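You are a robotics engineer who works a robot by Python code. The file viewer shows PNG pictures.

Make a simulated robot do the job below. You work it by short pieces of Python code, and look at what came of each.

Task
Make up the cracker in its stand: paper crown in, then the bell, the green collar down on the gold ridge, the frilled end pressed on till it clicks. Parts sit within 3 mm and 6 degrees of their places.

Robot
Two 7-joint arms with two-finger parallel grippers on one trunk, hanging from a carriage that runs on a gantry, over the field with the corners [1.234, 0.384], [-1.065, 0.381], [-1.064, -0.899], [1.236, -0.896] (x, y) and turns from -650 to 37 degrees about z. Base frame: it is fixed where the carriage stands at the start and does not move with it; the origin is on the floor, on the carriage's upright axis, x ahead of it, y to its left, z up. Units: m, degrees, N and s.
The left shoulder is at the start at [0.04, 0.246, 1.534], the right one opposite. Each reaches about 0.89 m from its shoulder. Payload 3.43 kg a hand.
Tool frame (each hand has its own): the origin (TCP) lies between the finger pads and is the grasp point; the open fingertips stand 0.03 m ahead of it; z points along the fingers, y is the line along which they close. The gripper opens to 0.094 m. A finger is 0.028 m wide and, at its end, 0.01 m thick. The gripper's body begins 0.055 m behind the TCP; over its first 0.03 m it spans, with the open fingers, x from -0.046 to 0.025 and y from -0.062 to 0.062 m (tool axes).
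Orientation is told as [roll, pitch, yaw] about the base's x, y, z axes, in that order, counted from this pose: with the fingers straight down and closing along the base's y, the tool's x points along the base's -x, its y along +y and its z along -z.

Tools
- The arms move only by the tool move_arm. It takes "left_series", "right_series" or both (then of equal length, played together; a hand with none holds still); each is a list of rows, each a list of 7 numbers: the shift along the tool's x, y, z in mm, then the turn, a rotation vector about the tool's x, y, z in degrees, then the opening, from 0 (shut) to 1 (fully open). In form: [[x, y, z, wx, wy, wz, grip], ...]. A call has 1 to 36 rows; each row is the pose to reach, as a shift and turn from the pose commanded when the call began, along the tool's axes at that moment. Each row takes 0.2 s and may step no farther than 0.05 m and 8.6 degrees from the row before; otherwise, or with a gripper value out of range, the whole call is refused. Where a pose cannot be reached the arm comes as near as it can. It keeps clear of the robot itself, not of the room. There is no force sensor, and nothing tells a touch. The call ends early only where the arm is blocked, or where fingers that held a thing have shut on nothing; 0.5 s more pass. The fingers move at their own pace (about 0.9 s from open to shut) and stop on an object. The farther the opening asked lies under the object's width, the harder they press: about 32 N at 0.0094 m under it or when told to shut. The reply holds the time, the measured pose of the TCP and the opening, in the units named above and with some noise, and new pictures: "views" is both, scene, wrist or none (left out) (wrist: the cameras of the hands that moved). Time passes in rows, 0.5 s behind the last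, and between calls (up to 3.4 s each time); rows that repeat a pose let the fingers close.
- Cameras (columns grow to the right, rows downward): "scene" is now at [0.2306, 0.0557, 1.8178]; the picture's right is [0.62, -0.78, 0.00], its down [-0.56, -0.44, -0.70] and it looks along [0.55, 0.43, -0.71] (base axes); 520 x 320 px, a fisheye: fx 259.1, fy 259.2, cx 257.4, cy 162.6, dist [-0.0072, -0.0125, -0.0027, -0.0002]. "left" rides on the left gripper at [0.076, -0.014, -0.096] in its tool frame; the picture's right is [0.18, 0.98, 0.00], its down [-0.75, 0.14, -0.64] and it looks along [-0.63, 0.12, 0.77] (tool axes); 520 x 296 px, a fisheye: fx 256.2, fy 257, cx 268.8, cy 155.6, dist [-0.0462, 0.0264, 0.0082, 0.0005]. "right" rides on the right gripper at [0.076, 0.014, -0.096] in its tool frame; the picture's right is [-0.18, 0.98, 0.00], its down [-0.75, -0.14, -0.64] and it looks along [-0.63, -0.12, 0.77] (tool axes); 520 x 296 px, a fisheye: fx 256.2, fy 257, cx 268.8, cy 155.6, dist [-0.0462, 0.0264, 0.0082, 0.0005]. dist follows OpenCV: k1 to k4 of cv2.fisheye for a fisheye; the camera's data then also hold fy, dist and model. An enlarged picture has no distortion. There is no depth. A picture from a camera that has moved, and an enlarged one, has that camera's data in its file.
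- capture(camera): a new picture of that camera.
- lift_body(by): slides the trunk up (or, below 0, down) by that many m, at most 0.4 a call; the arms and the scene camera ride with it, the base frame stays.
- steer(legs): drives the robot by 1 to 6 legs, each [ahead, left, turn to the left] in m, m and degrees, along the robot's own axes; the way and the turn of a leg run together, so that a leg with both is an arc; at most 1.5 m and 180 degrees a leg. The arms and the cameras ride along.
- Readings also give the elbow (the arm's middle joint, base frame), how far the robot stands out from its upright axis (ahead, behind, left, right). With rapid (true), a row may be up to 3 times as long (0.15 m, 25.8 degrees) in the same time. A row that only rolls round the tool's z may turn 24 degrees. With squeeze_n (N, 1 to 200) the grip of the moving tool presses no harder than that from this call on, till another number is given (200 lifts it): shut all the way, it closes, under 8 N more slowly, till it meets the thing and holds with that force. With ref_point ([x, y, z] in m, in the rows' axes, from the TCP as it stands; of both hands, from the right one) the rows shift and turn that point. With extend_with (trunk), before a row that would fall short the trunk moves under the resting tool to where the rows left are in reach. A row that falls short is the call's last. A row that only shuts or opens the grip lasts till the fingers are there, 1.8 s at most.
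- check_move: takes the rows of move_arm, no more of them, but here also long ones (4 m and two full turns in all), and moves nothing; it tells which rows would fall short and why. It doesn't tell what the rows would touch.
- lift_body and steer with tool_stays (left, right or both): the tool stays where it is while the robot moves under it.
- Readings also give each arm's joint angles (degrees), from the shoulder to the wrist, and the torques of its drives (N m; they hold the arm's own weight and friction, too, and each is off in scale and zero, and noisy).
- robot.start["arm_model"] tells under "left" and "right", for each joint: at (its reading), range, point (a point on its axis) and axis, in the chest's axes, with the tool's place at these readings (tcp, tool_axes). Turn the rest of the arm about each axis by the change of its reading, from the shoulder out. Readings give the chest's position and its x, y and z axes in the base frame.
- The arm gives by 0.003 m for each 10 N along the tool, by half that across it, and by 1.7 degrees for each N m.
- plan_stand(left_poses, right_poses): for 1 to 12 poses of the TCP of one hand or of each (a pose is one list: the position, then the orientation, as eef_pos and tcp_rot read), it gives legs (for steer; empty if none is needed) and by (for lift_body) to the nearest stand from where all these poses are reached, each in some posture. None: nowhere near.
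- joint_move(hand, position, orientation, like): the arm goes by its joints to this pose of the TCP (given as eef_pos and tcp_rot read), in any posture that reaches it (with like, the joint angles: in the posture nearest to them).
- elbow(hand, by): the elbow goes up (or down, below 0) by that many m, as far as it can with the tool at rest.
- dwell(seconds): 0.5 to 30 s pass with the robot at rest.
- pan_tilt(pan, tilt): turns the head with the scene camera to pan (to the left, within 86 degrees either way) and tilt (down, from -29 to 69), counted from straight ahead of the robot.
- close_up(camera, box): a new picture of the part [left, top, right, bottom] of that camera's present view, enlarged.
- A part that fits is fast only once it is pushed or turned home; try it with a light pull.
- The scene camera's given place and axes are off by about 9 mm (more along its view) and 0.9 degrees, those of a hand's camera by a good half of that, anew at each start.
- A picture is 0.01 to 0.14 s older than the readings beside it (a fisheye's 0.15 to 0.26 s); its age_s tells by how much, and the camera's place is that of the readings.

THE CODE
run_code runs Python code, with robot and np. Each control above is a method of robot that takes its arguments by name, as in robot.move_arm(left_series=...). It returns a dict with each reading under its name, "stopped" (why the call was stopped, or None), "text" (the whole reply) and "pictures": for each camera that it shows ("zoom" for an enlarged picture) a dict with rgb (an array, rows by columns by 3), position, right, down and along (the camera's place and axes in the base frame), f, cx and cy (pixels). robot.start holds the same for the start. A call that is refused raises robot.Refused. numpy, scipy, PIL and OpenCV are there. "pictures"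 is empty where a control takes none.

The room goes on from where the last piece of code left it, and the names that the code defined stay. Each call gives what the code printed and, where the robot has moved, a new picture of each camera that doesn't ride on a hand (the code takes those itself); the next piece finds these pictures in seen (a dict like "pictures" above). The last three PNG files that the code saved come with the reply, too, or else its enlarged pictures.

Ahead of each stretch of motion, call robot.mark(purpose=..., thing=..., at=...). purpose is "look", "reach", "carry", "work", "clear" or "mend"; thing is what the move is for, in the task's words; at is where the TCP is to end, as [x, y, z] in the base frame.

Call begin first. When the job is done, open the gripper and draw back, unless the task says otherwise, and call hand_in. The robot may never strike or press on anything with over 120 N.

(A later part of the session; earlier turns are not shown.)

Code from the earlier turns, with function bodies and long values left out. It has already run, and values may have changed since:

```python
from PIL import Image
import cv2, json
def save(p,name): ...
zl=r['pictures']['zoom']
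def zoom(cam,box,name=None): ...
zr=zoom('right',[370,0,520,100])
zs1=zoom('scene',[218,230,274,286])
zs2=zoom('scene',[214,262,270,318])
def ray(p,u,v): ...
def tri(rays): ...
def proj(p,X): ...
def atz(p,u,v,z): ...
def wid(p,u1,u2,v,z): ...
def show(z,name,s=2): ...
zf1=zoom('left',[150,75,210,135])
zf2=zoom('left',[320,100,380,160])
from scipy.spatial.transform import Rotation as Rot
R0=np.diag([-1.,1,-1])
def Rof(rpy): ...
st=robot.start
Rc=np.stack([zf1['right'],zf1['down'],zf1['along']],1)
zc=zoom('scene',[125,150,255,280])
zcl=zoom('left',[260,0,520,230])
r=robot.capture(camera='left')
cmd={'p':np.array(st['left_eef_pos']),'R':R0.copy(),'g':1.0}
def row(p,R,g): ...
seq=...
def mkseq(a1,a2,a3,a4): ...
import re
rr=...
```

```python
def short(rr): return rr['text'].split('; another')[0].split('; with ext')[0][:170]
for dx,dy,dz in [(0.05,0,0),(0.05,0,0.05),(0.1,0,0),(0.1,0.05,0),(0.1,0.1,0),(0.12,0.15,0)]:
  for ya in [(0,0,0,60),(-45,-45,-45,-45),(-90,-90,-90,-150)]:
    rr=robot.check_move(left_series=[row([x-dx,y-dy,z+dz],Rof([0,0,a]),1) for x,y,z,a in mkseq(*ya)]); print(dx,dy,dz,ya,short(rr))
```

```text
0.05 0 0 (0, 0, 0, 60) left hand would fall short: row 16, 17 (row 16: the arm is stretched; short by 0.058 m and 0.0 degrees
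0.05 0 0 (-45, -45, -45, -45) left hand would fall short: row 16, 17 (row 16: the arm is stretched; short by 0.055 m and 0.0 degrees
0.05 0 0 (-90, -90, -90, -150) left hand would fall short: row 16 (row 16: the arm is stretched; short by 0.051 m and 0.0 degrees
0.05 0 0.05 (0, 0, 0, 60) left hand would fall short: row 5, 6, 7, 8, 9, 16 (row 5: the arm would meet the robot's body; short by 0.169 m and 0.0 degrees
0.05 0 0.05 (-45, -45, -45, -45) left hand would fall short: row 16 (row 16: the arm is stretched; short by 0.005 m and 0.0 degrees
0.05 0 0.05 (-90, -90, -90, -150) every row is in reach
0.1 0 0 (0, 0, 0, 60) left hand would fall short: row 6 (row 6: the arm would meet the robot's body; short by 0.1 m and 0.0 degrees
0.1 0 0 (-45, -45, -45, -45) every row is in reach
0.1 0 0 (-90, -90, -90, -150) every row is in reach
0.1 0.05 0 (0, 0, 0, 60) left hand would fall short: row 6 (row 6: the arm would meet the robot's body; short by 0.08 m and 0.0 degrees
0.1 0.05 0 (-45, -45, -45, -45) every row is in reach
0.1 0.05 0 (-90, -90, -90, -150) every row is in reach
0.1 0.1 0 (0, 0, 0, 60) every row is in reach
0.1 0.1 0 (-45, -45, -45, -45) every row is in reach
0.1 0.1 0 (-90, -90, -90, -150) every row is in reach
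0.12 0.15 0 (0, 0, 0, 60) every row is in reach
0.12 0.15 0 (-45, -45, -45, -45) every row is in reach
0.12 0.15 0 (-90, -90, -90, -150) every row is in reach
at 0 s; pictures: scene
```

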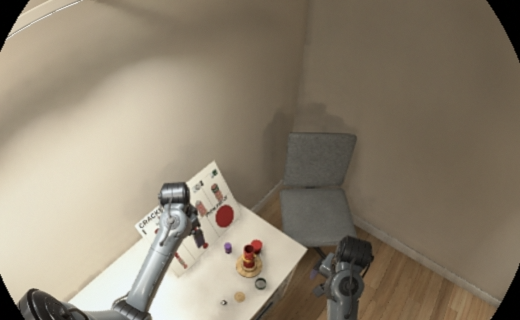

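```python
robot.mark(purpose='reach',thing='paper crown',at=[0.533,0.433,0.86])
r=robot.steer(legs=[[0.11,0,0]]); print(r['text'])
last=r
pl=robot.capture(camera='left')['pictures']['left']; show(pl,'a.png'); print({k:v for k,v in pl.items() if k!='rgb'})
```

```text
t: 1.4
left_eef_pos: [0.5238, 0.4655, 1.0988]
left_tcp_rot: [0.0, 0.0, 0.2]
left_grip_width: 0.0939
left_joint angles: [5.2, 11.2, 19.3, 99.1, 26.6, -109.8, -45.7]
left_joint torques: [9.67, 8.02, 2.46, 8.58, -0.11, 0.0, -0.27]
left_elbow: [0.2072, 0.3225, 1.2054]
right_eef_pos: [0.6511, 0.0234, 1.1381]
right_tcp_rot: [0.0, 0.0, 0.2]
right_grip_width: 0.0942
right_joint angles: [30.7, -13.8, -28.9, 71.2, 15.4, -104.9, 16.7]
right_joint torques: [18.7, -9.19, -1.02, 8.47, -0.03, 0.45, 0.21]
right_elbow: [0.3446, -0.1513, 1.2676]
trunk travel left (down, up): [-0.767, 0.014]
robot x, y, heading: [0.1114, 0.0013, -0.1]
stands out: [0.589, 0.094, 0.526, 0.316]
chest position: [0.1099, 0.0017, 1.5337]
chest axes: [[1.0, 0.0032, 0.0001], [-0.0032, 1.0, 0.0], [-0.0001, 0.0, 1.0]]
head pan, tilt: [38.3, 45.4]
{'position': array([0.4457, 0.4497, 1.1968]), 'right': array([-0.187 ,  0.9823,  0.0006]), 'down': array([0.7532, 0.143 , 0.642 ]), 'along': array([ 0.6306,  0.1205, -0.7667]), 'f': 256.2, 'cx': 268.8, 'cy': 155.6, 'fy': 257.0, 'dist': array([-0.0462,  0.0264,  0.0082,  0.0005]), 'model': 'fisheye', 'age_s': 0.21}
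at 1 s; pictures: scene, a.png
```

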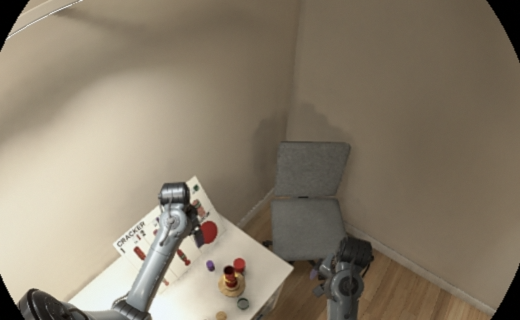

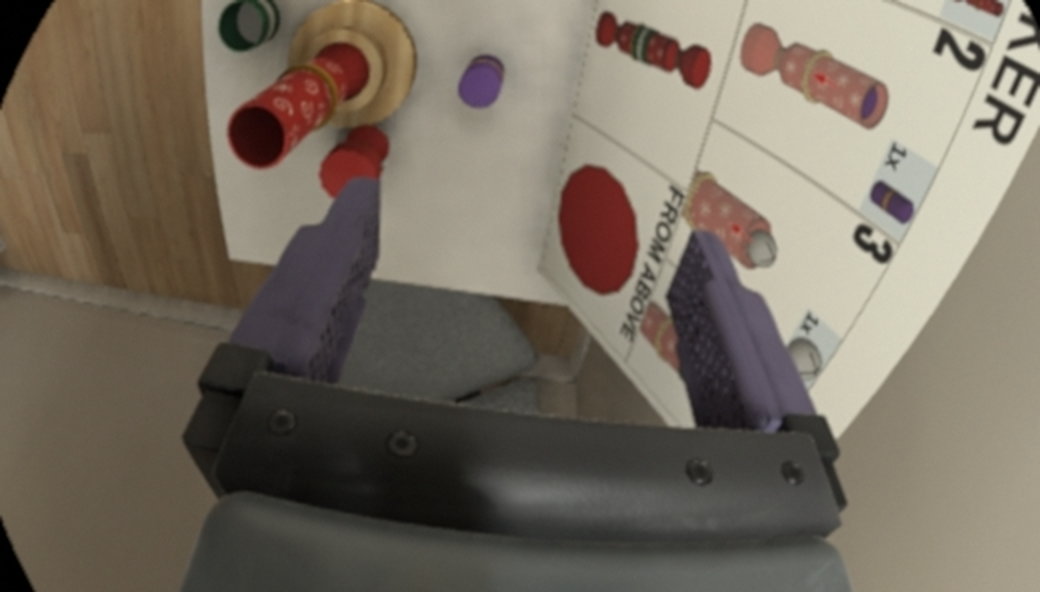

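```python
for i in range(3):
    q=robot.capture(camera='left')['pictures']['left']; print(q['position'],q['right'],q['along'])
views={}
def zoomat(base,cam,X,rad):
    X=np.array(X); d=X-base['position']; d/=np.linalg.norm(d)
    a=np.cross(d,[0.3,0.5,0.1]);a/=np.linalg.norm(a);b=np.cross(d,a)
    uv=proj(base,[X+rad*(np.cos(t)*a+np.sin(t)*b) for t in np.linspace(0,6.28,24)])
    H,W=base['rgb'].shape[:2]
    box=[max(0,uv[:,0].min()),max(0,uv[:,1].min()),min(W,uv[:,0].max()+1),min(H,uv[:,1].max()+1)]
    return zoom(cam,box)
def sheet(zs,name,cols=2,s=1):
    ims=[Image.fromarray(z['rgb'] if isinstance(z,dict) else z) for z in zs]
    rows=(len(ims)+cols-1)//cols
    S=Image.new('RGB',(520*s*cols,520*s*rows))
    for i,im in enumerate(ims): S.paste(im.resize((im.width*s,im.height*s),Image.LANCZOS),(520*s*(i%cols),520*s*(i//cols)))
    S.save(name)
V={'base':pl,'read':last}
V['tube']=zoom('left',[105,25,175,95]);V['crown']=zoom('left',[215,15,265,65]);V['collar']=zoom('left',[100,0,150,35]);V['frill']=zoom('left',[150,55,205,110])
V['stand']=zoom('left',[135,0,215,70])
views[1]=V
sheet([V[k] for k in('tube','crown','collar','frill')],'a.png')
V['card']=zoom('left',[270,0,500,220]); show(V['card'],'b.png')
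sb=seen['scene']; V['s_card']=zoom('scene',[105,165,235,295]); V['s_parts']=zoom('scene',[195,250,265,320]); V['s_bell']=zoom('scene',[185,290,245,320]);V['card5']=zoom('left',[290,0,360,50])
sheet([V['s_card'],V['s_parts'],V['s_bell'],V['card5']],'c.png')
```

```text
[0.4457 0.4497 1.1968] [-0.187   0.9823  0.0006] [ 0.6306  0.1205 -0.7667]
[0.4457 0.4497 1.1968] [-0.187   0.9823  0.0006] [ 0.6306  0.1205 -0.7667]
[0.4457 0.4497 1.1968] [-0.187   0.9823  0.0006] [ 0.6306  0.1205 -0.7667]
at 1 s; pictures: a.png, b.png, c.png
```

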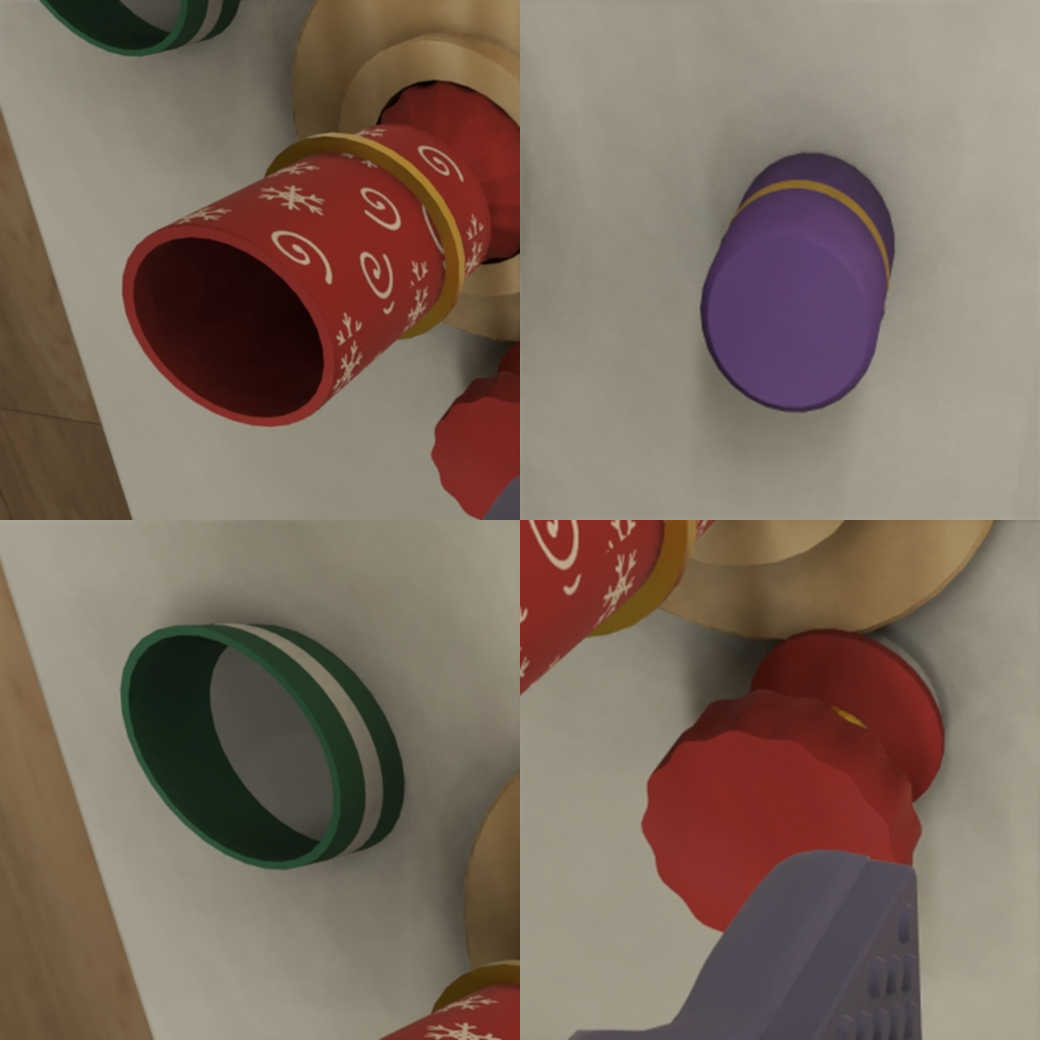

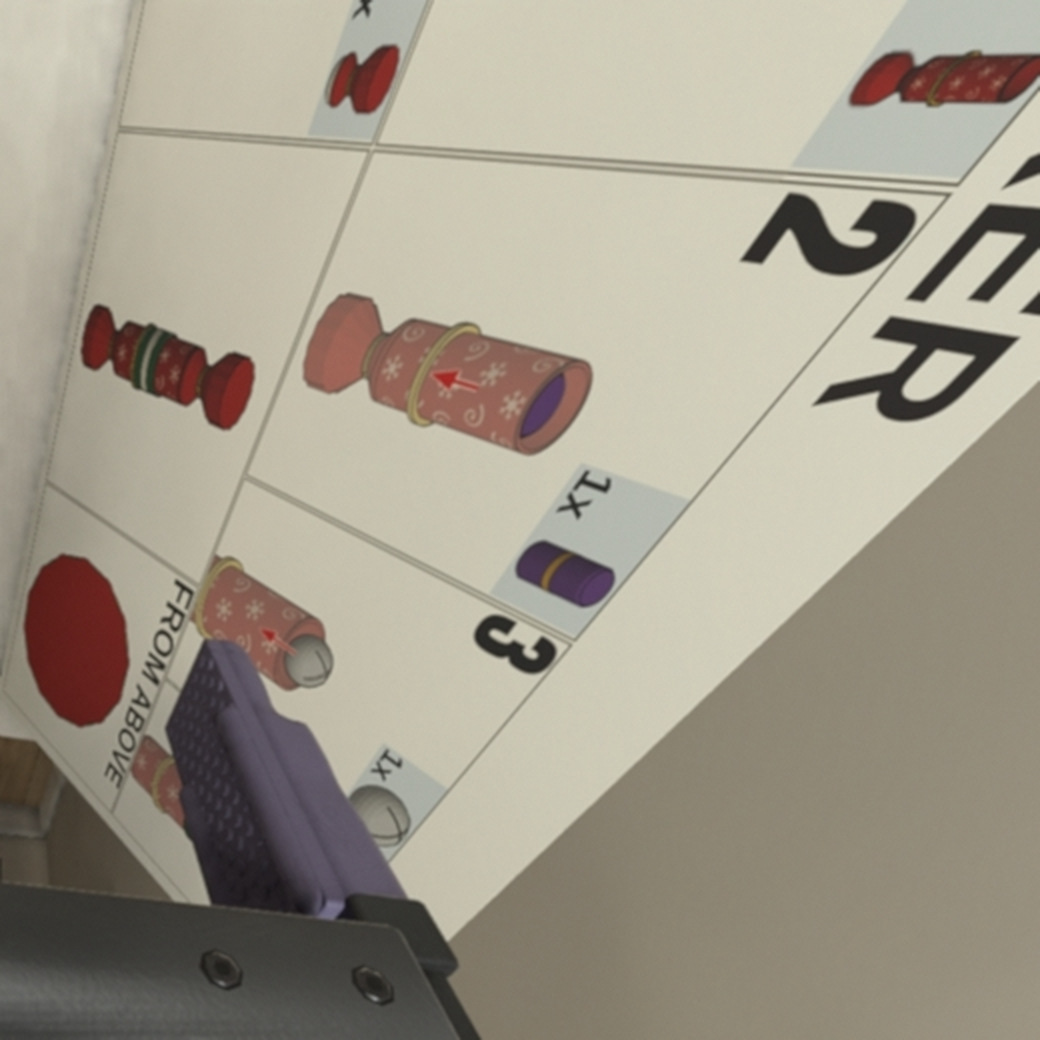

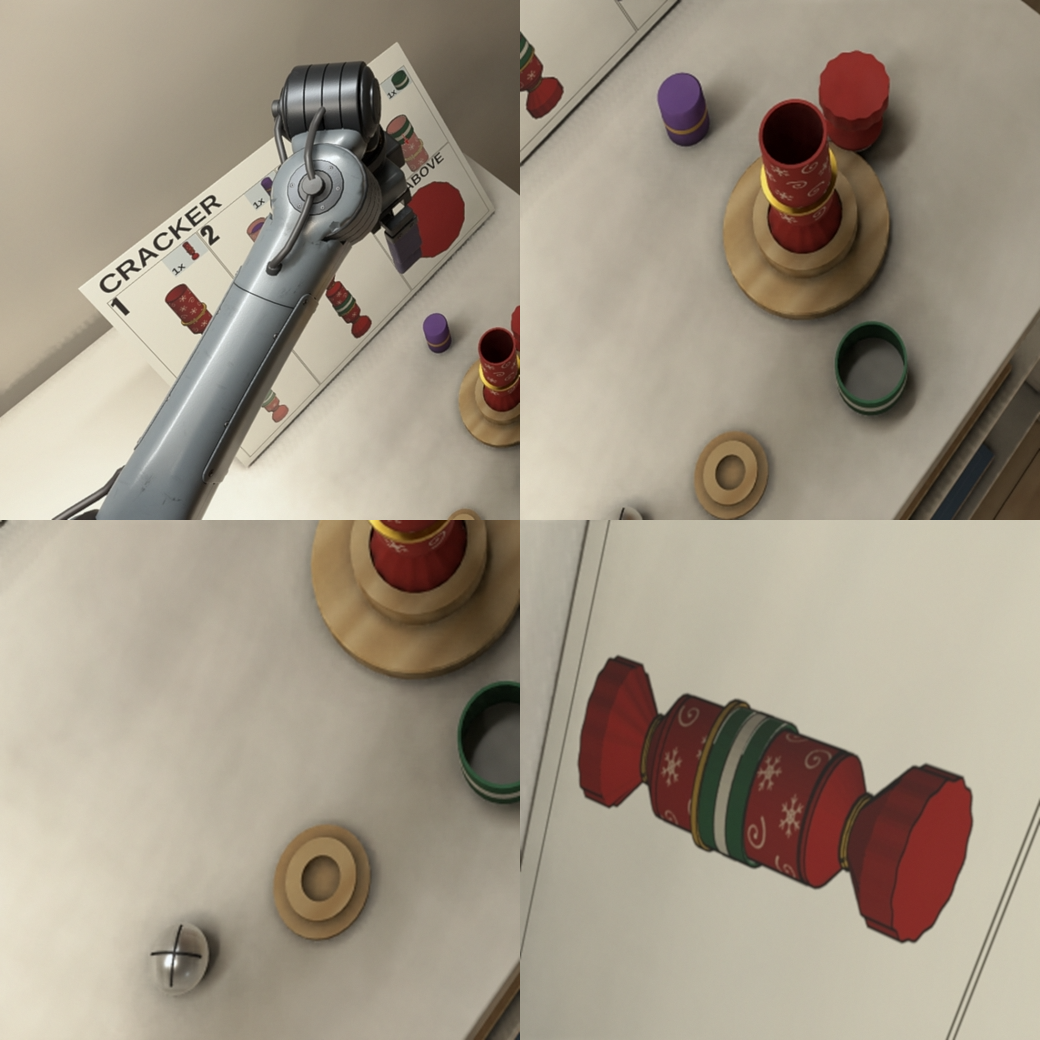

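```python
print('card TL',tri([ray(zcl,464,259),ray(zc,76,283),ray(V['s_card'],79,287)]))
print('card BL',tri([ray(zcl,128,238),ray(zc,238,477),ray(V['s_card'],247,466)]))
print('crown',tri([ray(zl,456,394),ray(V['crown'],790-520,321)]))
print('collar',tri([ray(zl,157,283),ray(V['collar'],230,746-520)]))
print('crown S',tri([ray(zs1,124.5,142),ray(V['s_parts'],682-520,95)]))
print('tube',tri([ray(zr,605/2,797/2),ray(V['tube'],229,326)]))
print('collar',tri([ray(zr,108,361),ray(zl,157,283),ray(V['collar'],230,746-520)]))
print('crown',tri([ray(zr,631/2,716/2),ray(zl,456,394),ray(V['crown'],790-520,321)]))
print('frill',tri([ray(zr,389/2,906/2),ray(V['frill'],772-520,840-520)]))
```

```text
card TL (array([0.2912, 0.6993, 1.0197]), [np.float64(2.2), np.float64(3.9), np.float64(3.9)])
card BL (array([0.2962, 0.4898, 0.8552]), [np.float64(13.2), np.float64(8.2), np.float64(5.5)])
crown (array([0.5483, 0.4264, 0.833 ]), [np.float64(0.3), np.float64(0.3)])
collar (array([0.512 , 0.2232, 0.8166]), [np.float64(1.0), np.float64(1.0)])
crown S (array([0.5297, 0.4465, 0.8461]), [np.float64(0.1), np.float64(0.1)])
tube (array([0.5448, 0.3213, 0.9687]), [np.float64(0.5), np.float64(0.5)])
collar (array([0.5078, 0.2295, 0.8272]), [np.float64(1.8), np.float64(1.1), np.float64(2.6)])
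crown (array([0.5389, 0.4284, 0.8578]), [np.float64(2.4), np.float64(4.4), np.float64(2.3)])
frill (array([0.6174, 0.3388, 0.8637]), [np.float64(0.2), np.float64(0.2)])
at 1 s; pictures: none, as the robot has not moved
```

```python
from scipy.interpolate import PchipInterpolator
E_R=R0.T@Rc; E_t=np.array([0.078,-0.0164,-0.0964])
def Rcam(p): 
    U,_,Vt=np.linalg.svd(np.stack([p['right'],p['down'],p['along']],1)); return U@Vt
def toolpose(p):
    R=Rcam(p)@E_R.T
    return p['position']-R@E_t,R
def rpy(R): return Rot.from_matrix(R@R0.T).as_euler('xyz',degrees=True)
cmd['p'],cmd['R']=toolpose(pl); cmd['R']=Rot.from_matrix(cmd['R']).as_matrix(); print(cmd['p'],rpy(cmd['R']))
log=[]
def plan(wps,step=0.035,astep=7.5,blend=0.02,ease=True):
    # wps: (pos, rpy or yaw, grip); corners rounded, speed eased in and out
    Q=[np.r_[cmd['p'],rpy(cmd['R']),cmd['g']]]
    for p,a,g in wps:
        a=[0,0,a] if np.isscalar(a) else a
        Q.append(np.r_[p,a,g])
    Q=np.array(Q,float)
    cost=lambda D: np.maximum(np.maximum(np.linalg.norm(D[:,:3],axis=1)/step,np.linalg.norm(D[:,3:6],axis=1)/astep),1e-6)
    s=np.r_[0,np.cumsum(cost(np.diff(Q,axis=0)))]
    ss=np.linspace(0,s[-1],600); D=np.stack([np.interp(ss,s,Q[:,i]) for i in range(7)],1)
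    w=int(blend/step/(ss[1]-ss[0]))
    if len(wps)>1 and w>0:
        w=min(w,200)
        P=np.r_[2*D[0]-D[w:0:-1],D,2*D[-1]-D[-2:-w-2:-1]]
        D=np.stack([np.convolve(P[:,i],np.ones(2*w+1)/(2*w+1),'valid') for i in range(7)],1)
    s2=np.r_[0,np.cumsum(cost(np.diff(D,axis=0)))];L=s2[-1]
    n=1
    while True:
        v=np.array([min(1,(i+1)/2.5,(n-i)/3.) if ease else 1 for i in range(n)])
        if v.sum()>=L: break
        n+=1
    t=np.cumsum(v)/v.sum()*L
    out=np.stack([np.interp(t,s2,D[:,i]) for i in range(7)],1); out[-1]=Q[-1]
    return out
def rows_of(T): return [row(q[:3],Rof(q[3:6]),float(np.clip(q[6],0,1))) for q in T]
def run(T,views_='wrist',**kw):
    global last,pl
    r=robot.move_arm(left_series=rows_of(T),views=views_,**kw)
    last=r
    if r['stopped'] is None:
        cmd['p']=T[-1][:3].copy();cmd['R']=Rof(T[-1][3:6]);cmd['g']=T[-1][6]
    else: print('STOPPED',r['text'])
    if 'left' in r['pictures']:
        pl=r['pictures']['left'];p,R=toolpose(pl)
        log.append((cmd['p'].copy(),cmd['R'].copy(),p,R,np.array(r['left_eef_pos']),np.array(r['left_tcp_rot'])))
        print('rows',len(T),'cmd',cmd['p'],T[-1][3:6],'| cam-derived',p,rpy(R).round(2))
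    print('t',r['t'],'read',r['left_eef_pos'],r['left_tcp_rot'],'w',r['left_grip_width'],'q',r['left_joint angles'],'tq',r['left_joint torques'],'chest',r['chest position'],'elbow',r['left_elbow'])
    ex=[k for k in r if k not in st and k not in('text','pictures')]
    if ex: print({k:r[k] for k in ex})
    return r
T=plan([([0.54,0.43,1.01],-90,0.65)])
print(robot.check_move(left_series=rows_of(T))['text'])
robot.mark(purpose='reach',thing='paper crown',at=[0.54,0.428,0.865])
run(T); show(pl,'a.png')
```

```text
[0.5237 0.4665 1.1005] [ 0.0655 -0.0435  0.1863]
every row is in reach
rows 14 cmd [0.54 0.43 1.01] [  0.   0. -90.] | cam-derived [0.54   0.4267 1.0095] [ -0.22  -0.16 -90.15]
t 5.4 read [0.5403, 0.4281, 1.01] [-0.2, -0.2, -90.2] w 0.0622 q [6.4, 2.1, 28.0, 88.2, -12.0, -95.2, -106.4] tq [9.64, 6.28, 0.02, 8.84, -0.16, -0.02, -0.29] chest [0.1103, 0.0017, 1.5337] elbow [0.2123, 0.2767, 1.1989]
{"left joints allow a turn about the tool's z of": [120.0, -350.0]}
at 5 s; pictures: scene, a.png
```

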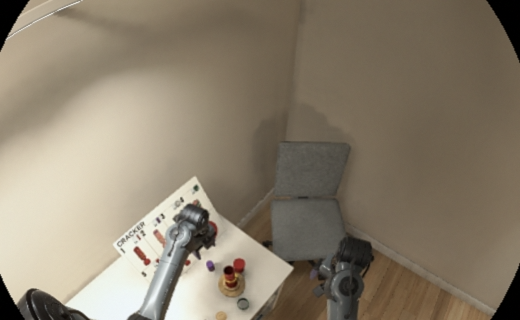

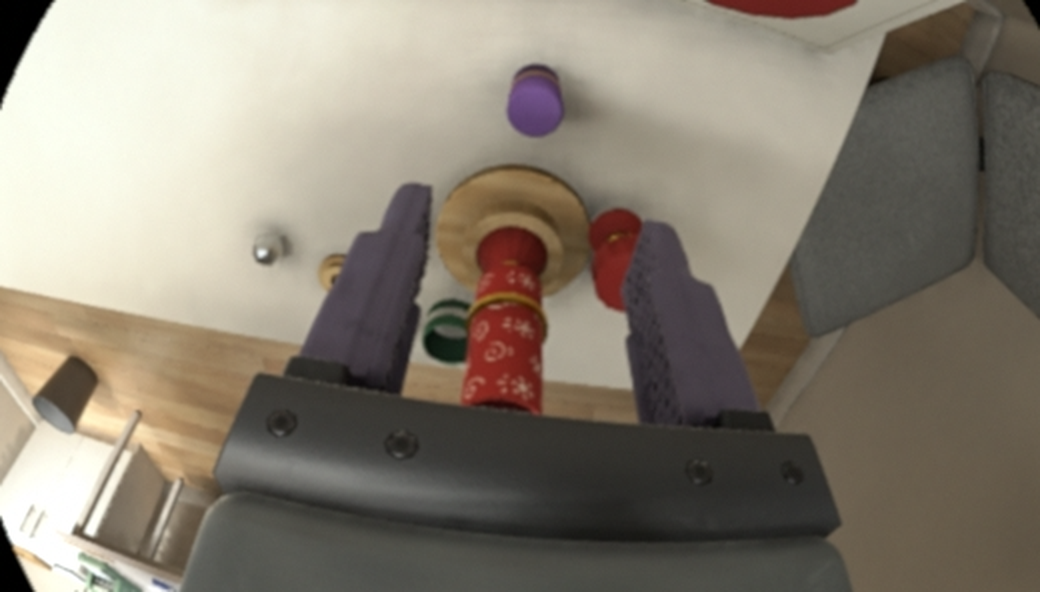

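```python
V={'base':pl,'read':last}
V['crown']=zoom('left',[240,22,296,78]);V['tube']=zoom('left',[205,110,305,210]);V['stand']=zoom('left',[212,75,302,165]);V['frill']=zoom('left',[285,98,345,158])
V['bell']=zoom('left',[116,107,152,143]);V['collar']=zoom('left',[203,143,247,187]);V['f1']=zoom('left',[180,85,240,145])
V['s_parts']=zoom('scene',[185,225,265,305])
views[2]=V
sheet([V[k] for k in('crown','tube','stand','frill')],'a.png');sheet([V[k] for k in('bell','collar','f1','s_parts')],'b.png')
```

```text
at 5 s; pictures: a.png, b.png
```

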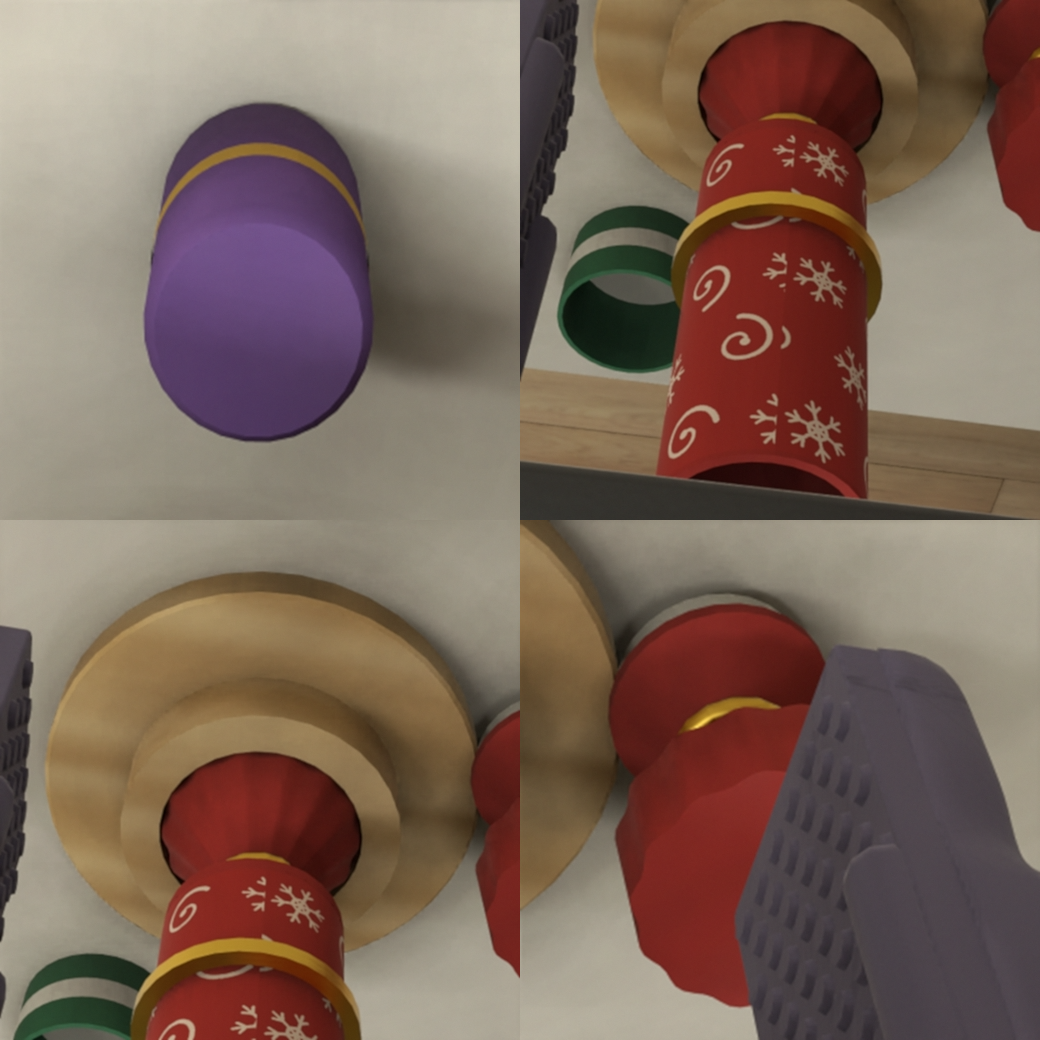

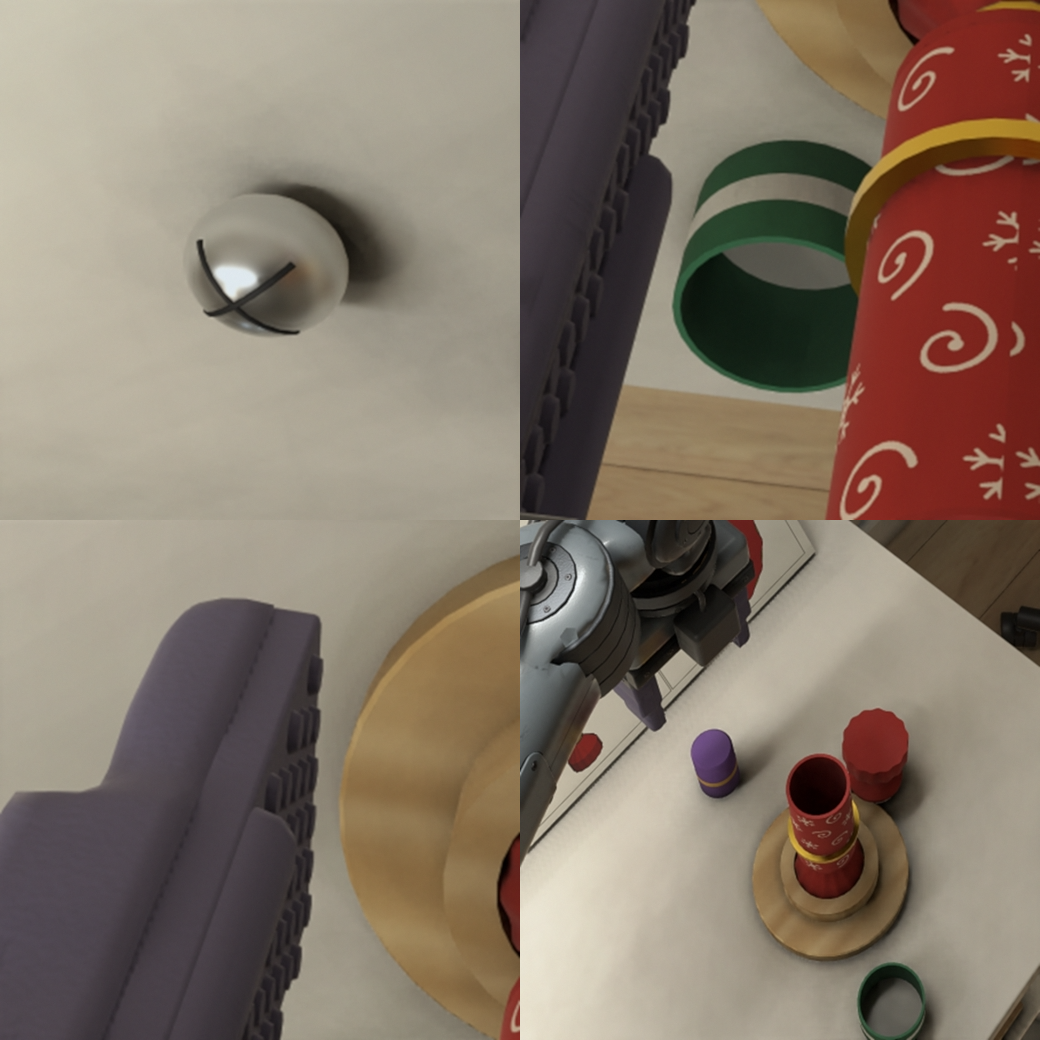

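```python
from scipy.optimize import least_squares
from scipy.ndimage import map_coordinates, gaussian_filter
from PIL import ImageDraw
par=dict(tab=0.80,tube_x=.543,tube_y=.325,tube_z=.96,tube_ri=.018,tube_ro=.02,stand_x=.543,stand_y=.325,sock_z=.83,sock_ro=.036,sock_ri=.026,stand_z=.81,stand_r=.06,
 crown_x=.54,crown_y=.428,crown_z=.855,crown_zs=.853,crown_r=.0145,crown_rt=.0135,collar_x=.507,collar_y=.23,collar_z=.825,collar_ro=.023,collar_ri=.0215,
 bell_x=.345,bell_y=.305,bell_z=.83,bell_zc=.815,bell_r=.014,frill_x=.62,frill_y=.345,frill_z=.86,f_d=0.0,f_hx=.014,f_z=.03,et_x=.078,et_y=-.0164,et_z=-.0964)
prior={'f_d':(0.0005,.001),'f_hx':(.0135,.0007),'f_z':(.0297,.0007)}
for c,sp,sr in(('L',.004,.008),('R',.004,.008),('S',.008,.013)):
    for i in range(3): par[f'{c}t{i}']=0.;prior[f'{c}t{i}']=(0,sp);par[f'{c}r{i}']=0.;prior[f'{c}r{i}']=(0,sr)
circ={'tubeI':('tube_x','tube_y','tube_z','tube_ri'),'tubeO':('tube_x','tube_y','tube_z','tube_ro'),'sockO':('stand_x','stand_y','sock_z','sock_ro'),'sockI':('stand_x','stand_y','sock_z','sock_ri'),
'standT':('stand_x','stand_y','stand_z','stand_r'),'standB':('stand_x','stand_y','tab','stand_r'),'crownS':('crown_x','crown_y','crown_zs','crown_r'),'crownT':('crown_x','crown_y','crown_z','crown_rt'),'crownB':('crown_x','crown_y','crown_zb','crown_r'),
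'collarO':('collar_x','collar_y','collar_z','collar_ro'),'collarI':('collar_x','collar_y','collar_z','collar_ri'),'collarB':('collar_x','collar_y','tab','collar_ro')}
par['crown_zb']=.801
pts3={'bellX':('bell_x','bell_y','bell_z'),'crownC':('crown_x','crown_y','crown_z'),'frillC':('frill_x','frill_y','frill_z')}
sph={'bell':('bell_x','bell_y','bell_zc','bell_r')}
OBS=[]
def add(cam,vid,pic,name,pts,off=(0,0),s=1,sig=None):
    P=(np.array(pts,float).reshape(-1,2)-off+0.5)/s-0.5
    key=f'{cam}{vid}'
    if key+'t0' not in par:
        for i in range(3): par[f'{key}t{i}']=0.;prior[f'{key}t{i}']=(0,.0002);par[f'{key}r{i}']=0.;prior[f'{key}r{i}']=(0,.0004)
    OBS.append(dict(cam=cam,key=key,pic=pic,name=name,P=P,sig=sig,snapped=False))
def corr(pic,cam,p=None,key=None):
    p=p or par
    t=np.array([p[f'{cam}t{i}']+(p[f'{key}t{i}'] if key else 0) for i in range(3)]);w=np.array([p[f'{cam}r{i}']+(p[f'{key}r{i}'] if key else 0) for i in range(3)])
    if '_R' not in pic: pic['_R']=Rcam(pic)
    R=pic['_R'];R2=R@cv2.Rodrigues(w)[0]
    q=dict(pic);q.pop('_R');q['position']=pic['position']+R@t;q['right'],q['down'],q['along']=R2.T
    return q
def dirs(q,P):
    return np.outer((P[:,0]-q['cx'])/q['f'],q['right'])+np.outer((P[:,1]-q['cy'])/q['f'],q['down'])+q['along']
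def circ_res(q,P,c):
    def F(P):
        D=dirs(q,P);X=q['position']+D*((c[2]-q['position'][2])/D[:,2])[:,None]
        return np.hypot(X[:,0]-c[0],X[:,1]-c[1])-c[3]
    f=F(P);g=np.stack([F(P+[.5,0])-f,F(P+[0,.5])-f],1)*2;n=np.linalg.norm(g,axis=1)
    return f/n,g/n[:,None]
def obs_res(o,p):
    q=corr(o['pic'],o['cam'],p,o['key']);n=o['name'];P=o['P']
    if n in circ: return circ_res(q,P,[p[k] for k in circ[n]])[0]
    if n in pts3: return (proj(q,np.array([p[k] for k in pts3[n]]))-P).ravel()
    if n in sph:
        c=np.array([p[k] for k in sph[n]]);D=dirs(q,P);D/=np.linalg.norm(D,axis=1)[:,None];v=c[:3]-q['position']
        return (np.linalg.norm(np.cross(D,v),axis=1)-c[3])/np.linalg.norm(v)*q['f']
FING=[];READ=[]
def fing_res(p):
    out=[];et=np.array([p['et_x'],p['et_y'],p['et_z']])
    for pic,uv,sx,sy,w in FING:
        q=corr(pic,'L',p);R=pic['_R']@E_R.T
        X=pic['position']+R@(np.array([sx*p['f_hx'],sy*(w/2+p['f_d']),p['f_z']])-et)
        out+=list((proj(q,X)[0]-uv)/q['f']*0.15/0.0005)
    for pic,pos in READ:
        if '_R' not in pic: pic['_R']=Rcam(pic)
        out+=list((pic['position']-pic['_R']@E_R.T@et-pos)/0.0008)
    return np.array(out)
def solve(free=None,obs=None,verbose=True):
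    obs=OBS if obs is None else obs
    keys=list(par) if free is None else free
    x0=np.array([par[k] for k in keys])
    def f(x):
        p=dict(par);p.update(zip(keys,x))
        R=[obs_res(o,p)/(o['sig'] or (0.7 if o['snapped'] else 1.5))*min(1,np.sqrt(8/len(o['P']))) for o in obs]
        R.append([(p[k]-m)/s for k,(m,s) in prior.items() if k in keys]);R.append((x-x0)/0.1)
        if free is None: R.append(fing_res(p))
        return np.concatenate(R)
    s=least_squares(f,x0,x_scale=1e-3,loss='soft_l1',f_scale=2,max_nfev=25)
    par.update(zip(keys,s.x));sd=np.sqrt(np.diag(np.linalg.inv(s.jac.T@s.jac)))
    if verbose:
        print('cost',s.cost,len(s.fun))
        print('; '.join(f'{k} {par[k]*1000:.1f}±{e*1000:.1f}' for k,e in zip(keys,sd) if not re.match(r'[LRS]\d+[tr]\d',k)))
v1,v2=views[1],views[2]
add('L',0,zl,'crownC',[456,394]);add('L',0,zl,'collarO',[(118,272),(135,250),(170,262),(196,298),(175,319),(135,303)])
add('L',0,zf1,'sockO',[(85,330),(110,220),(200,148),(320,125),(450,155),(570,225),(650,310)],s=2)
add('L',0,zf1,'sockI',[(174,360),(195,285),(260,228),(350,210),(450,235),(530,288)],s=2)
add('L',0,zf1,'standT',[(700,8),(790,90),(870,210),(920,350),(915,510),(860,620),(760,700)],s=2)
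add('L',1,v1['tube'],'tubeI',[(135,285),(150,252),(192,237),(240,249),(290,286),(318,330),(324,365),(310,400),(265,417),(215,402),(165,362),(140,320)])
add('L',1,v1['tube'],'tubeO',[(135,248),(123,290),(150,360),(200,408),(268,426),(310,414)])
add('L',1,v1['crown'],'crownS',[(701,312),(715,365),(755,402),(800,411),(845,395),(873,355)],(520,0))
add('L',1,v1['crown'],'crownB',[(752,185),(775,161),(810,152),(855,168),(885,205),(894,245)],(520,0))
add('L',1,v1['crown'],'crownT',[(708,310),(730,258),(783,234),(840,255),(872,310)],(520,0))
add('L',1,v1['collar'],'collarO',[(185,625),(138,642),(121,692),(145,775),(205,845),(275,868),(322,856)],(0,520))
add('L',1,v1['collar'],'collarI',[(129,692),(143,650),(185,634),(245,655),(300,712),(333,790),(318,845),(275,860),(210,838),(152,770)],(0,520))
add('L',1,v1['collar'],'collarB',[(300,634),(345,668),(385,722),(404,785),(392,828)],(0,520))
add('L',2,v2['crown'],'crownS',[(145,320),(155,375),(195,423),(255,441),(320,422),(362,372),(373,320)])
add('L',2,v2['crown'],'crownB',[(172,165),(205,122),(262,102),(320,122),(352,165)])
add('L',2,v2['crown'],'crownT',[(153,325),(175,262),(260,222),(335,255),(363,325)])
add('L',2,v2['tube'],'tubeO',[(690,472),(725,458),(765,454),(815,463),(855,487)],(520,0))
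add('L',2,v2['tube'],'tubeI',[(700,475),(730,466),(768,462),(810,471),(840,489)],(520,0))
add('L',2,v2['stand'],'sockO',[(140,890),(121,830),(135,780),(185,733),(260,714),(335,733),(385,782),(400,835),(380,890)],(0,520))
add('L',2,v2['stand'],'sockI',[(160,830),(180,785),(260,752),(335,780),(362,835),(345,880)],(0,520))
add('L',2,v2['stand'],'standT',[(135,930),(80,880),(48,770),(75,685),(150,617),(258,592),(365,617),(440,682),(473,775),(440,885),(370,937)],(0,520))
add('L',2,v2['stand'],'standB',[(120,615),(190,581),(258,571),(335,583),(410,625)],(0,520))
add('L',2,v2['collar'],'collarO',[(835,247),(775,236),(700,258),(673,305),(690,348),(740,381),(800,391),(840,385)],(520,0))
add('L',2,v2['collar'],'collarI',[(835,254),(775,242),(706,263),(681,305),(697,346),(745,378),(800,387)],(520,0))
add('L',2,v2['collar'],'collarB',[(705,183),(740,151),(795,140),(850,152)],(520,0))
add('L',2,v2['bell'],'bellX',[231,307]);add('L',2,v2['bell'],'bell',[(183,258),(205,212),(258,194),(315,212),(348,270),(325,320),(272,337),(210,315)])
add('R',0,zr,'tubeI',[(546,830),(570,785),(620,752),(655,748),(663,768),(640,810),(595,845),(562,851)],s=2)
add('R',0,zr,'collarO',[(171,740),(190,695),(235,673),(262,700),(245,750),(200,772)],s=2)
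add('R',0,zr,'bellX',[467,180],s=2);add('R',0,zr,'frillC',[389,906],s=2)
add('S',0,zs1,'tubeI',[(504,340),(530,283),(581,264),(635,285),(657,340),(632,395),(578,413),(525,392)],s=2)
add('S',0,zs1,'crownC',[249,284],s=2);add('S',0,zs1,'frillC',[698,260],s=2)
add('S',0,zs2,'collarO',[(737,350),(765,280),(822,257),(882,280),(907,345),(880,412),(820,437),(760,412)],s=2);add('S',0,zs2,'bellX',[253,714],s=2)
add('S',1,v1['s_bell'],'bellX',[176,433]);add('S',1,v1['s_parts'],'frillC',[854-520,86]);add('S',1,v1['s_parts'],'crownC',[682-520,95])
add('L',1,v1['frill'],'frillC',[772-520,840-520],sig=6)
FING+= [(zf1,np.array([716,335])/2,1,-1,.094),(zf1,np.array([737,890])/2,-1,-1,.094),(zf2,np.array([432,306])/2,1,1,.094),(zf2,np.array([202,825])/2,-1,1,.094),
 (v2['f1'],np.array([319,615-520]),1,-1,.0622),(v2['frill'],np.array([833-520,648-520]),1,1,.0622),(v2['frill'],np.array([735-520,925-520]),-1,1,.0622)]
READ+=[(zf1,np.array(st['left_eef_pos'])),(v1['base'],np.array(v1['read']['left_eef_pos'])),(v2['base'],np.array(v2['read']['left_eef_pos']))]
import time;t0=time.time();solve();print(time.time()-t0)
print([(o['key'],o['name'],round(float(np.sqrt(np.mean(obs_res(o,par)**2))),1)) for o in OBS]);print(fing_res(par).round(1))
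```

```text
cost 91.41149912450246 393
tab 797.9±1.8; tube_x 543.1±0.4; tube_y 317.5±0.5; tube_z 967.2±1.3; tube_ri 17.9±0.1; tube_ro 20.0±0.1; stand_x 542.7±0.4; stand_y 317.7±0.5; sock_z 829.0±1.7; sock_ro 34.1±0.2; sock_ri 24.5±0.2; stand_z 809.8±1.7; stand_r 55.0±0.2; crown_x 538.6±0.3; crown_y 429.5±0.3; crown_z 856.1±1.8; crown_zs 855.4±1.8; crown_r 14.9±0.1; crown_rt 13.6±0.1; collar_x 506.6±0.6; collar_y 226.7±0.8; collar_z 827.7±1.7; collar_ro 22.4±0.1; collar_ri 20.7±0.1; bell_x 350.8±0.9; bell_y 283.6±0.8; bell_z 825.0±1.8; bell_zc 811.3±1.9; bell_r 13.0±0.1; frill_x 615.9±1.1; frill_y 338.5±0.9; frill_z 864.1±2.6; f_d 1.6±0.4; f_hx 13.8±0.2; f_z 29.8±0.7; et_x 77.2±0.5; et_y -15.4±0.3; et_z -96.8±0.6; Lt0 1.8±0.5; Lr0 -3.8±1.5; Lt1 0.6±0.8; Lr1 1.8±2.1; Lt2 -10.6±1.2; Lr2 5.5±2.3; Rt0 -1.2±2.8; Rr0 -6.1±4.4; Rt1 -2.5±2.3; Rr1 6.7±6.3; Rt2 2.4±2.5; Rr2 -10.5±6.1; St0 2.7±4.5; Sr0 -1.3±4.6; St1 -8.0±4.3; Sr1 8.8±4.6; St2 -9.2±4.1; Sr2 -23.0±3.2; crown_zb 801.2±2.2
4.277453422546387
[('L0', 'crownC', 3.9), ('L0', 'collarO', 2.0), ('L0', 'sockO', 1.6), ('L0', 'sockI', 0.6), ('L0', 'standT', 1.1), ('L1', 'tubeI', 0.8), ('L1', 'tubeO', 1.2), ('L1', 'crownS', 0.8), ('L1', 'crownB', 1.0), ('L1', 'crownT', 1.7), ('L1', 'collarO', 1.4), ('L1', 'collarI', 1.4), ('L1', 'collarB', 1.6), ('L2', 'crownS', 0.9), ('L2', 'crownB', 1.8), ('L2', 'crownT', 1.5), ('L2', 'tubeO', 0.9), ('L2', 'tubeI', 0.7), ('L2', 'sockO', 1.6), ('L2', 'sockI', 1.2), ('L2', 'standT', 3.4), ('L2', 'standB', 0.6), ('L2', 'collarO', 1.0), ('L2', 'collarI', 0.9), ('L2', 'collarB', 0.6), ('L2', 'bellX', 0.6), ('L2', 'bell', 0.5), ('R0', 'tubeI', 0.5), ('R0', 'collarO', 1.5), ('R0', 'bellX', 0.9), ('R0', 'frillC', 1.9), ('S0', 'tubeI', 0.5), ('S0', 'crownC', 1.2), ('S0', 'frillC', 1.0), ('S0', 'collarO',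 1.1), ('S0', 'bellX', 0.3), ('S1', 'bellX', 0.6), ('S1', 'frillC', 0.7), ('S1', 'crownC', 2.3), ('L1', 'frillC', 3.5)]
[ 0.5  0.1  0.   0.8 -0.1  0.1 -0.2  0.1  0.2  0.5  0.7 -0.1  0.4 -0.9
 -0.4 -1.5 -0.5 -1.  -0.1  1.6 -1.6 -0.8 -1.2]
at 5 s; pictures: none, as the robot has not moved
```

```python
def snap_pts(pic,P,N,w=3,sm=0.8):
    im=gaussian_filter(pic['rgb'].astype(float),(sm,sm,0));ts=np.arange(-w-1,w+1.01,.25);out=[];H,W=im.shape[:2]
    for p,n in zip(P,N):
        tv=np.array([-n[1],n[0]])
        if not(w+2<p[0]<W-w-3 and w+2<p[1]<H-w-3): continue
        prof=0
        for a in(-2,-1,0,1,2):
            S=p+a*tv+np.outer(ts,n);prof=prof+np.stack([map_coordinates(im[...,c],[S[:,1],S[:,0]],order=1) for c in range(3)],1)/5
        g=np.linalg.norm(prof[8:]-prof[:-8],axis=1);t=ts[4:-4];i=g.argmax()
        if 0<i<len(g)-1 and g[i]>6: out.append(p+n*t[i])
    return np.array(out)
def snap(o,w=3):
    if o['name'] not in circ or o['snapped']: return
    q=corr(o['pic'],o['cam'],par,o['key']);c=[par[k] for k in circ[o['name']]];P=o['P']
    D=dirs(q,P);X=q['position']+D*((c[2]-q['position'][2])/D[:,2])[:,None]
    a=np.unwrap(np.arctan2(X[:,1]-c[1],X[:,0]-c[0]));rr=np.hypot(X[:,0]-c[0],X[:,1]-c[1])
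    u=np.linspace(0,len(a)-1,5*len(a));aa=np.interp(u,range(len(a)),a);r2=np.interp(u,range(len(a)),rr)
    P2=proj(q,np.stack([c[0]+r2*np.cos(aa),c[1]+r2*np.sin(aa),0*aa+c[2]],1))
    S=snap_pts(o['pic'],P2,circ_res(q,P2,c)[1],w)
    if len(S)>=6: o['P0']=P;o['P']=S;o['snapped']=True
def report(obs=None): print([(o['key'],o['name'],round(float(np.sqrt(np.mean(obs_res(o,par)**2))),1)) for o in (obs or OBS)])
def overlay(pic,cam,circles,key=None,s=1,pts=None):
    q=corr(pic,cam,par,key);im=Image.fromarray(pic['rgb']).resize((520*s,520*s),Image.LANCZOS);d=ImageDraw.Draw(im);a=np.linspace(0,2*np.pi,90)
    for c in circles:
        if isinstance(c,str): c=[par[k] for k in circ[c]]
        for u,v in (proj(q,np.stack([c[0]+c[3]*np.cos(a),c[1]+c[3]*np.sin(a),0*a+c[2]],1))+.5)*s-.5: d.ellipse([u-.7,v-.7,u+.7,v+.7],fill=(0,255,255))
    if pts is not None:
        for u,v in (np.array(pts)+.5)*s-.5: d.ellipse([u-1,v-1,u+1,v+1],fill=(255,255,0))
    return np.array(im)
for o in OBS: snap(o)
solve();report()
sheet([overlay(v2['crown'],'L',['crownS','crownT','crownB'],'L2'),overlay(v2['tube'],'L',['tubeO','collarO',(par['tube_x'],par['tube_y'],.907,.024)],'L2'),overlay(v1['tube'],'L',['tubeI','tubeO',(par['tube_x'],par['tube_y'],.907,.024)],'L1'),overlay(v1['frill'],'L',[(par['frill_x'],par['frill_y'],par['frill_z'],.024),(par['frill_x'],par['frill_y'],par['tab'],.0175)],'L1')],'a.png')
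```

```text
cost 125.13616963019962 1045
tab 799.0±1.5; tube_x 543.1±0.4; tube_y 317.5±0.4; tube_z 967.8±1.2; tube_ri 18.0±0.1; tube_ro 20.1±0.1; stand_x 542.9±0.4; stand_y 317.7±0.4; sock_z 830.0±1.5; sock_ro 34.2±0.1; sock_ri 24.7±0.1; stand_z 810.2±1.5; stand_r 55.0±0.2; crown_x 539.0±0.3; crown_y 429.2±0.3; crown_z 857.0±1.5; crown_zs 854.9±1.5; crown_r 15.0±0.1; crown_rt 13.5±0.1; collar_x 506.6±0.6; collar_y 226.6±0.6; collar_z 829.2±1.5; collar_ro 22.3±0.1; collar_ri 20.7±0.1; bell_x 350.8±0.7; bell_y 282.9±0.7; bell_z 825.8±1.6; bell_zc 812.2±1.6; bell_r 13.1±0.1; frill_x 616.0±1.0; frill_y 338.3±0.8; frill_z 865.5±2.3; f_d 1.7±0.4; f_hx 13.8±0.2; f_z 29.8±0.7; et_x 77.2±0.5; et_y -16.0±0.3; et_z -96.8±0.6; Lt0 3.0±0.4; Lr0 -5.4±1.0; Lt1 0.4±0.8; Lr1 -0.9±1.8; Lt2 -11.0±1.1; Lr2 3.0±2.1; Rt0 -1.8±2.6; Rr0 -7.5±4.1; Rt1 -3.0±2.3; Rr1 12.6±6.2; Rt2 3.8±2.4; Rr2 -11.2±5.7; St0 0.3±3.6; Sr0 2.0±3.5; St1 -6.4±3.1; Sr1 10.6±4.1; St2 -13.1±3.3; Sr2 -25.9±2.4; crown_zb 801.6±1.7
[('L0', 'crownC', 4.1), ('L0', 'collarO', 2.0), ('L0', 'sockO', 0.3), ('L0', 'sockI', 0.3), ('L0', 'standT', 1.0), ('L1', 'tubeI', 0.2), ('L1', 'tubeO', 0.2), ('L1', 'crownS', 0.4), ('L1', 'crownB', 0.5), ('L1', 'crownT', 0.3), ('L1', 'collarO', 0.7), ('L1', 'collarI', 0.2), ('L1', 'collarB', 0.2), ('L2', 'crownS', 0.4), ('L2', 'crownB', 0.7), ('L2', 'crownT', 0.3), ('L2', 'tubeO', 0.1), ('L2', 'tubeI', 0.2), ('L2', 'sockO', 0.5), ('L2', 'sockI', 0.3), ('L2', 'standT', 2.5), ('L2', 'standB', 0.4), ('L2', 'collarO', 0.2), ('L2', 'collarI', 1.0), ('L2', 'collarB', 0.2), ('L2', 'bellX', 0.7), ('L2', 'bell', 0.4), ('R0', 'tubeI', 0.4), ('R0', 'collarO', 1.1), ('R0', 'bellX', 1.8), ('R0', 'frillC', 2.0), ('S0', 'tubeI', 0.1), ('S0', 'crownC', 0.8), ('S0', 'frillC', 1.2), ('S0', 'collarO', 0.2), ('S0',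 'bellX', 0.3), ('S1', 'bellX', 0.6), ('S1', 'frillC', 0.6), ('S1', 'crownC', 2.1), ('L1', 'frillC', 3.7)]
at 5 s; pictures: a.png
```

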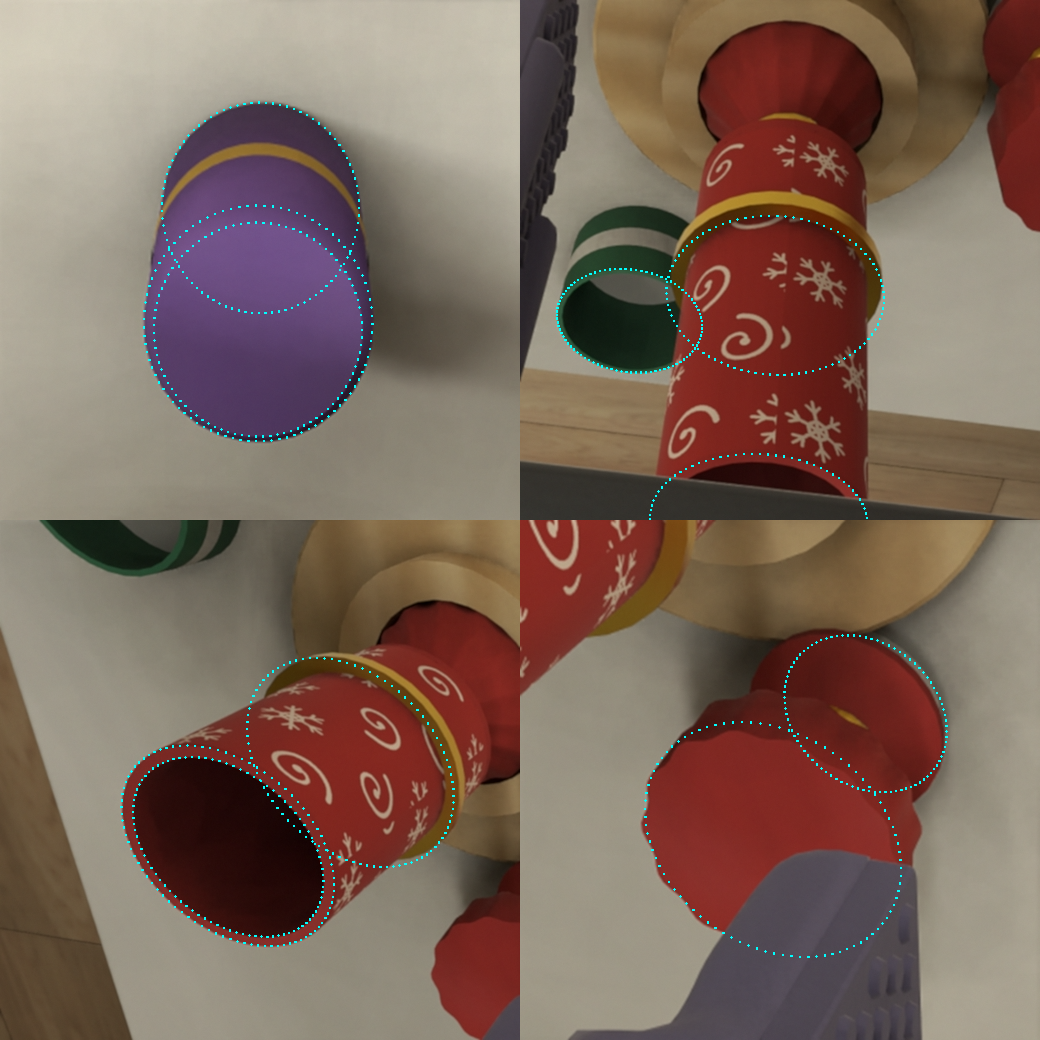

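```python
def upd():
    global E_t
    E_t=np.array([par['et_x'],par['et_y'],par['et_z']])
upd()
def bias():
    p,R=toolpose(pl);return p-cmd['p'],rpy(R)-rpy(cmd['R'])
b,ba=bias();print(b,ba)
tgt=np.array([par['crown_x'],par['crown_y'],0.872])
robot.mark(purpose='reach',thing='paper crown',at=tgt.tolist())
T=plan([(tgt-b,-90,0.55)])
run(T);show(pl,'a.png')
V={'base':pl,'read':last}
V['crown']=zoom('left',[205,55,325,175]);V['stand']=zoom('left',[195,120,315,220]);V['bell']=zoomat(pl,'left',[par['bell_x'],par['bell_y'],par['bell_zc']],0.03)
views[3]=V
sheet([V[k] for k in('crown','stand','bell')],'b.png')
```

```text
[-0.0004 -0.0025 -0.0009] [-0.2239 -0.1622 -0.1543]
rows 6 cmd [0.5394 0.4317 0.8729] [  0.   0. -90.] | cam-derived [0.54   0.4302 0.8711] [ -0.2   -0.02 -90.08]
t 7.0 read [0.5408, 0.433, 0.872] [-0.2, 0.0, -90.1] w 0.0512 q [10.3, 7.2, 23.0, 58.5, -7.5, -70.8, -107.0] tq [9.59, 6.91, 1.15, 8.24, -0.16, -0.18, -0.27] chest [0.1104, 0.0017, 1.5338] elbow [0.2368, 0.2992, 1.2115]
{"left joints allow a turn about the tool's z of": [210.0, -360.0]}
at 7 s; pictures: scene, a.png, b.png
```

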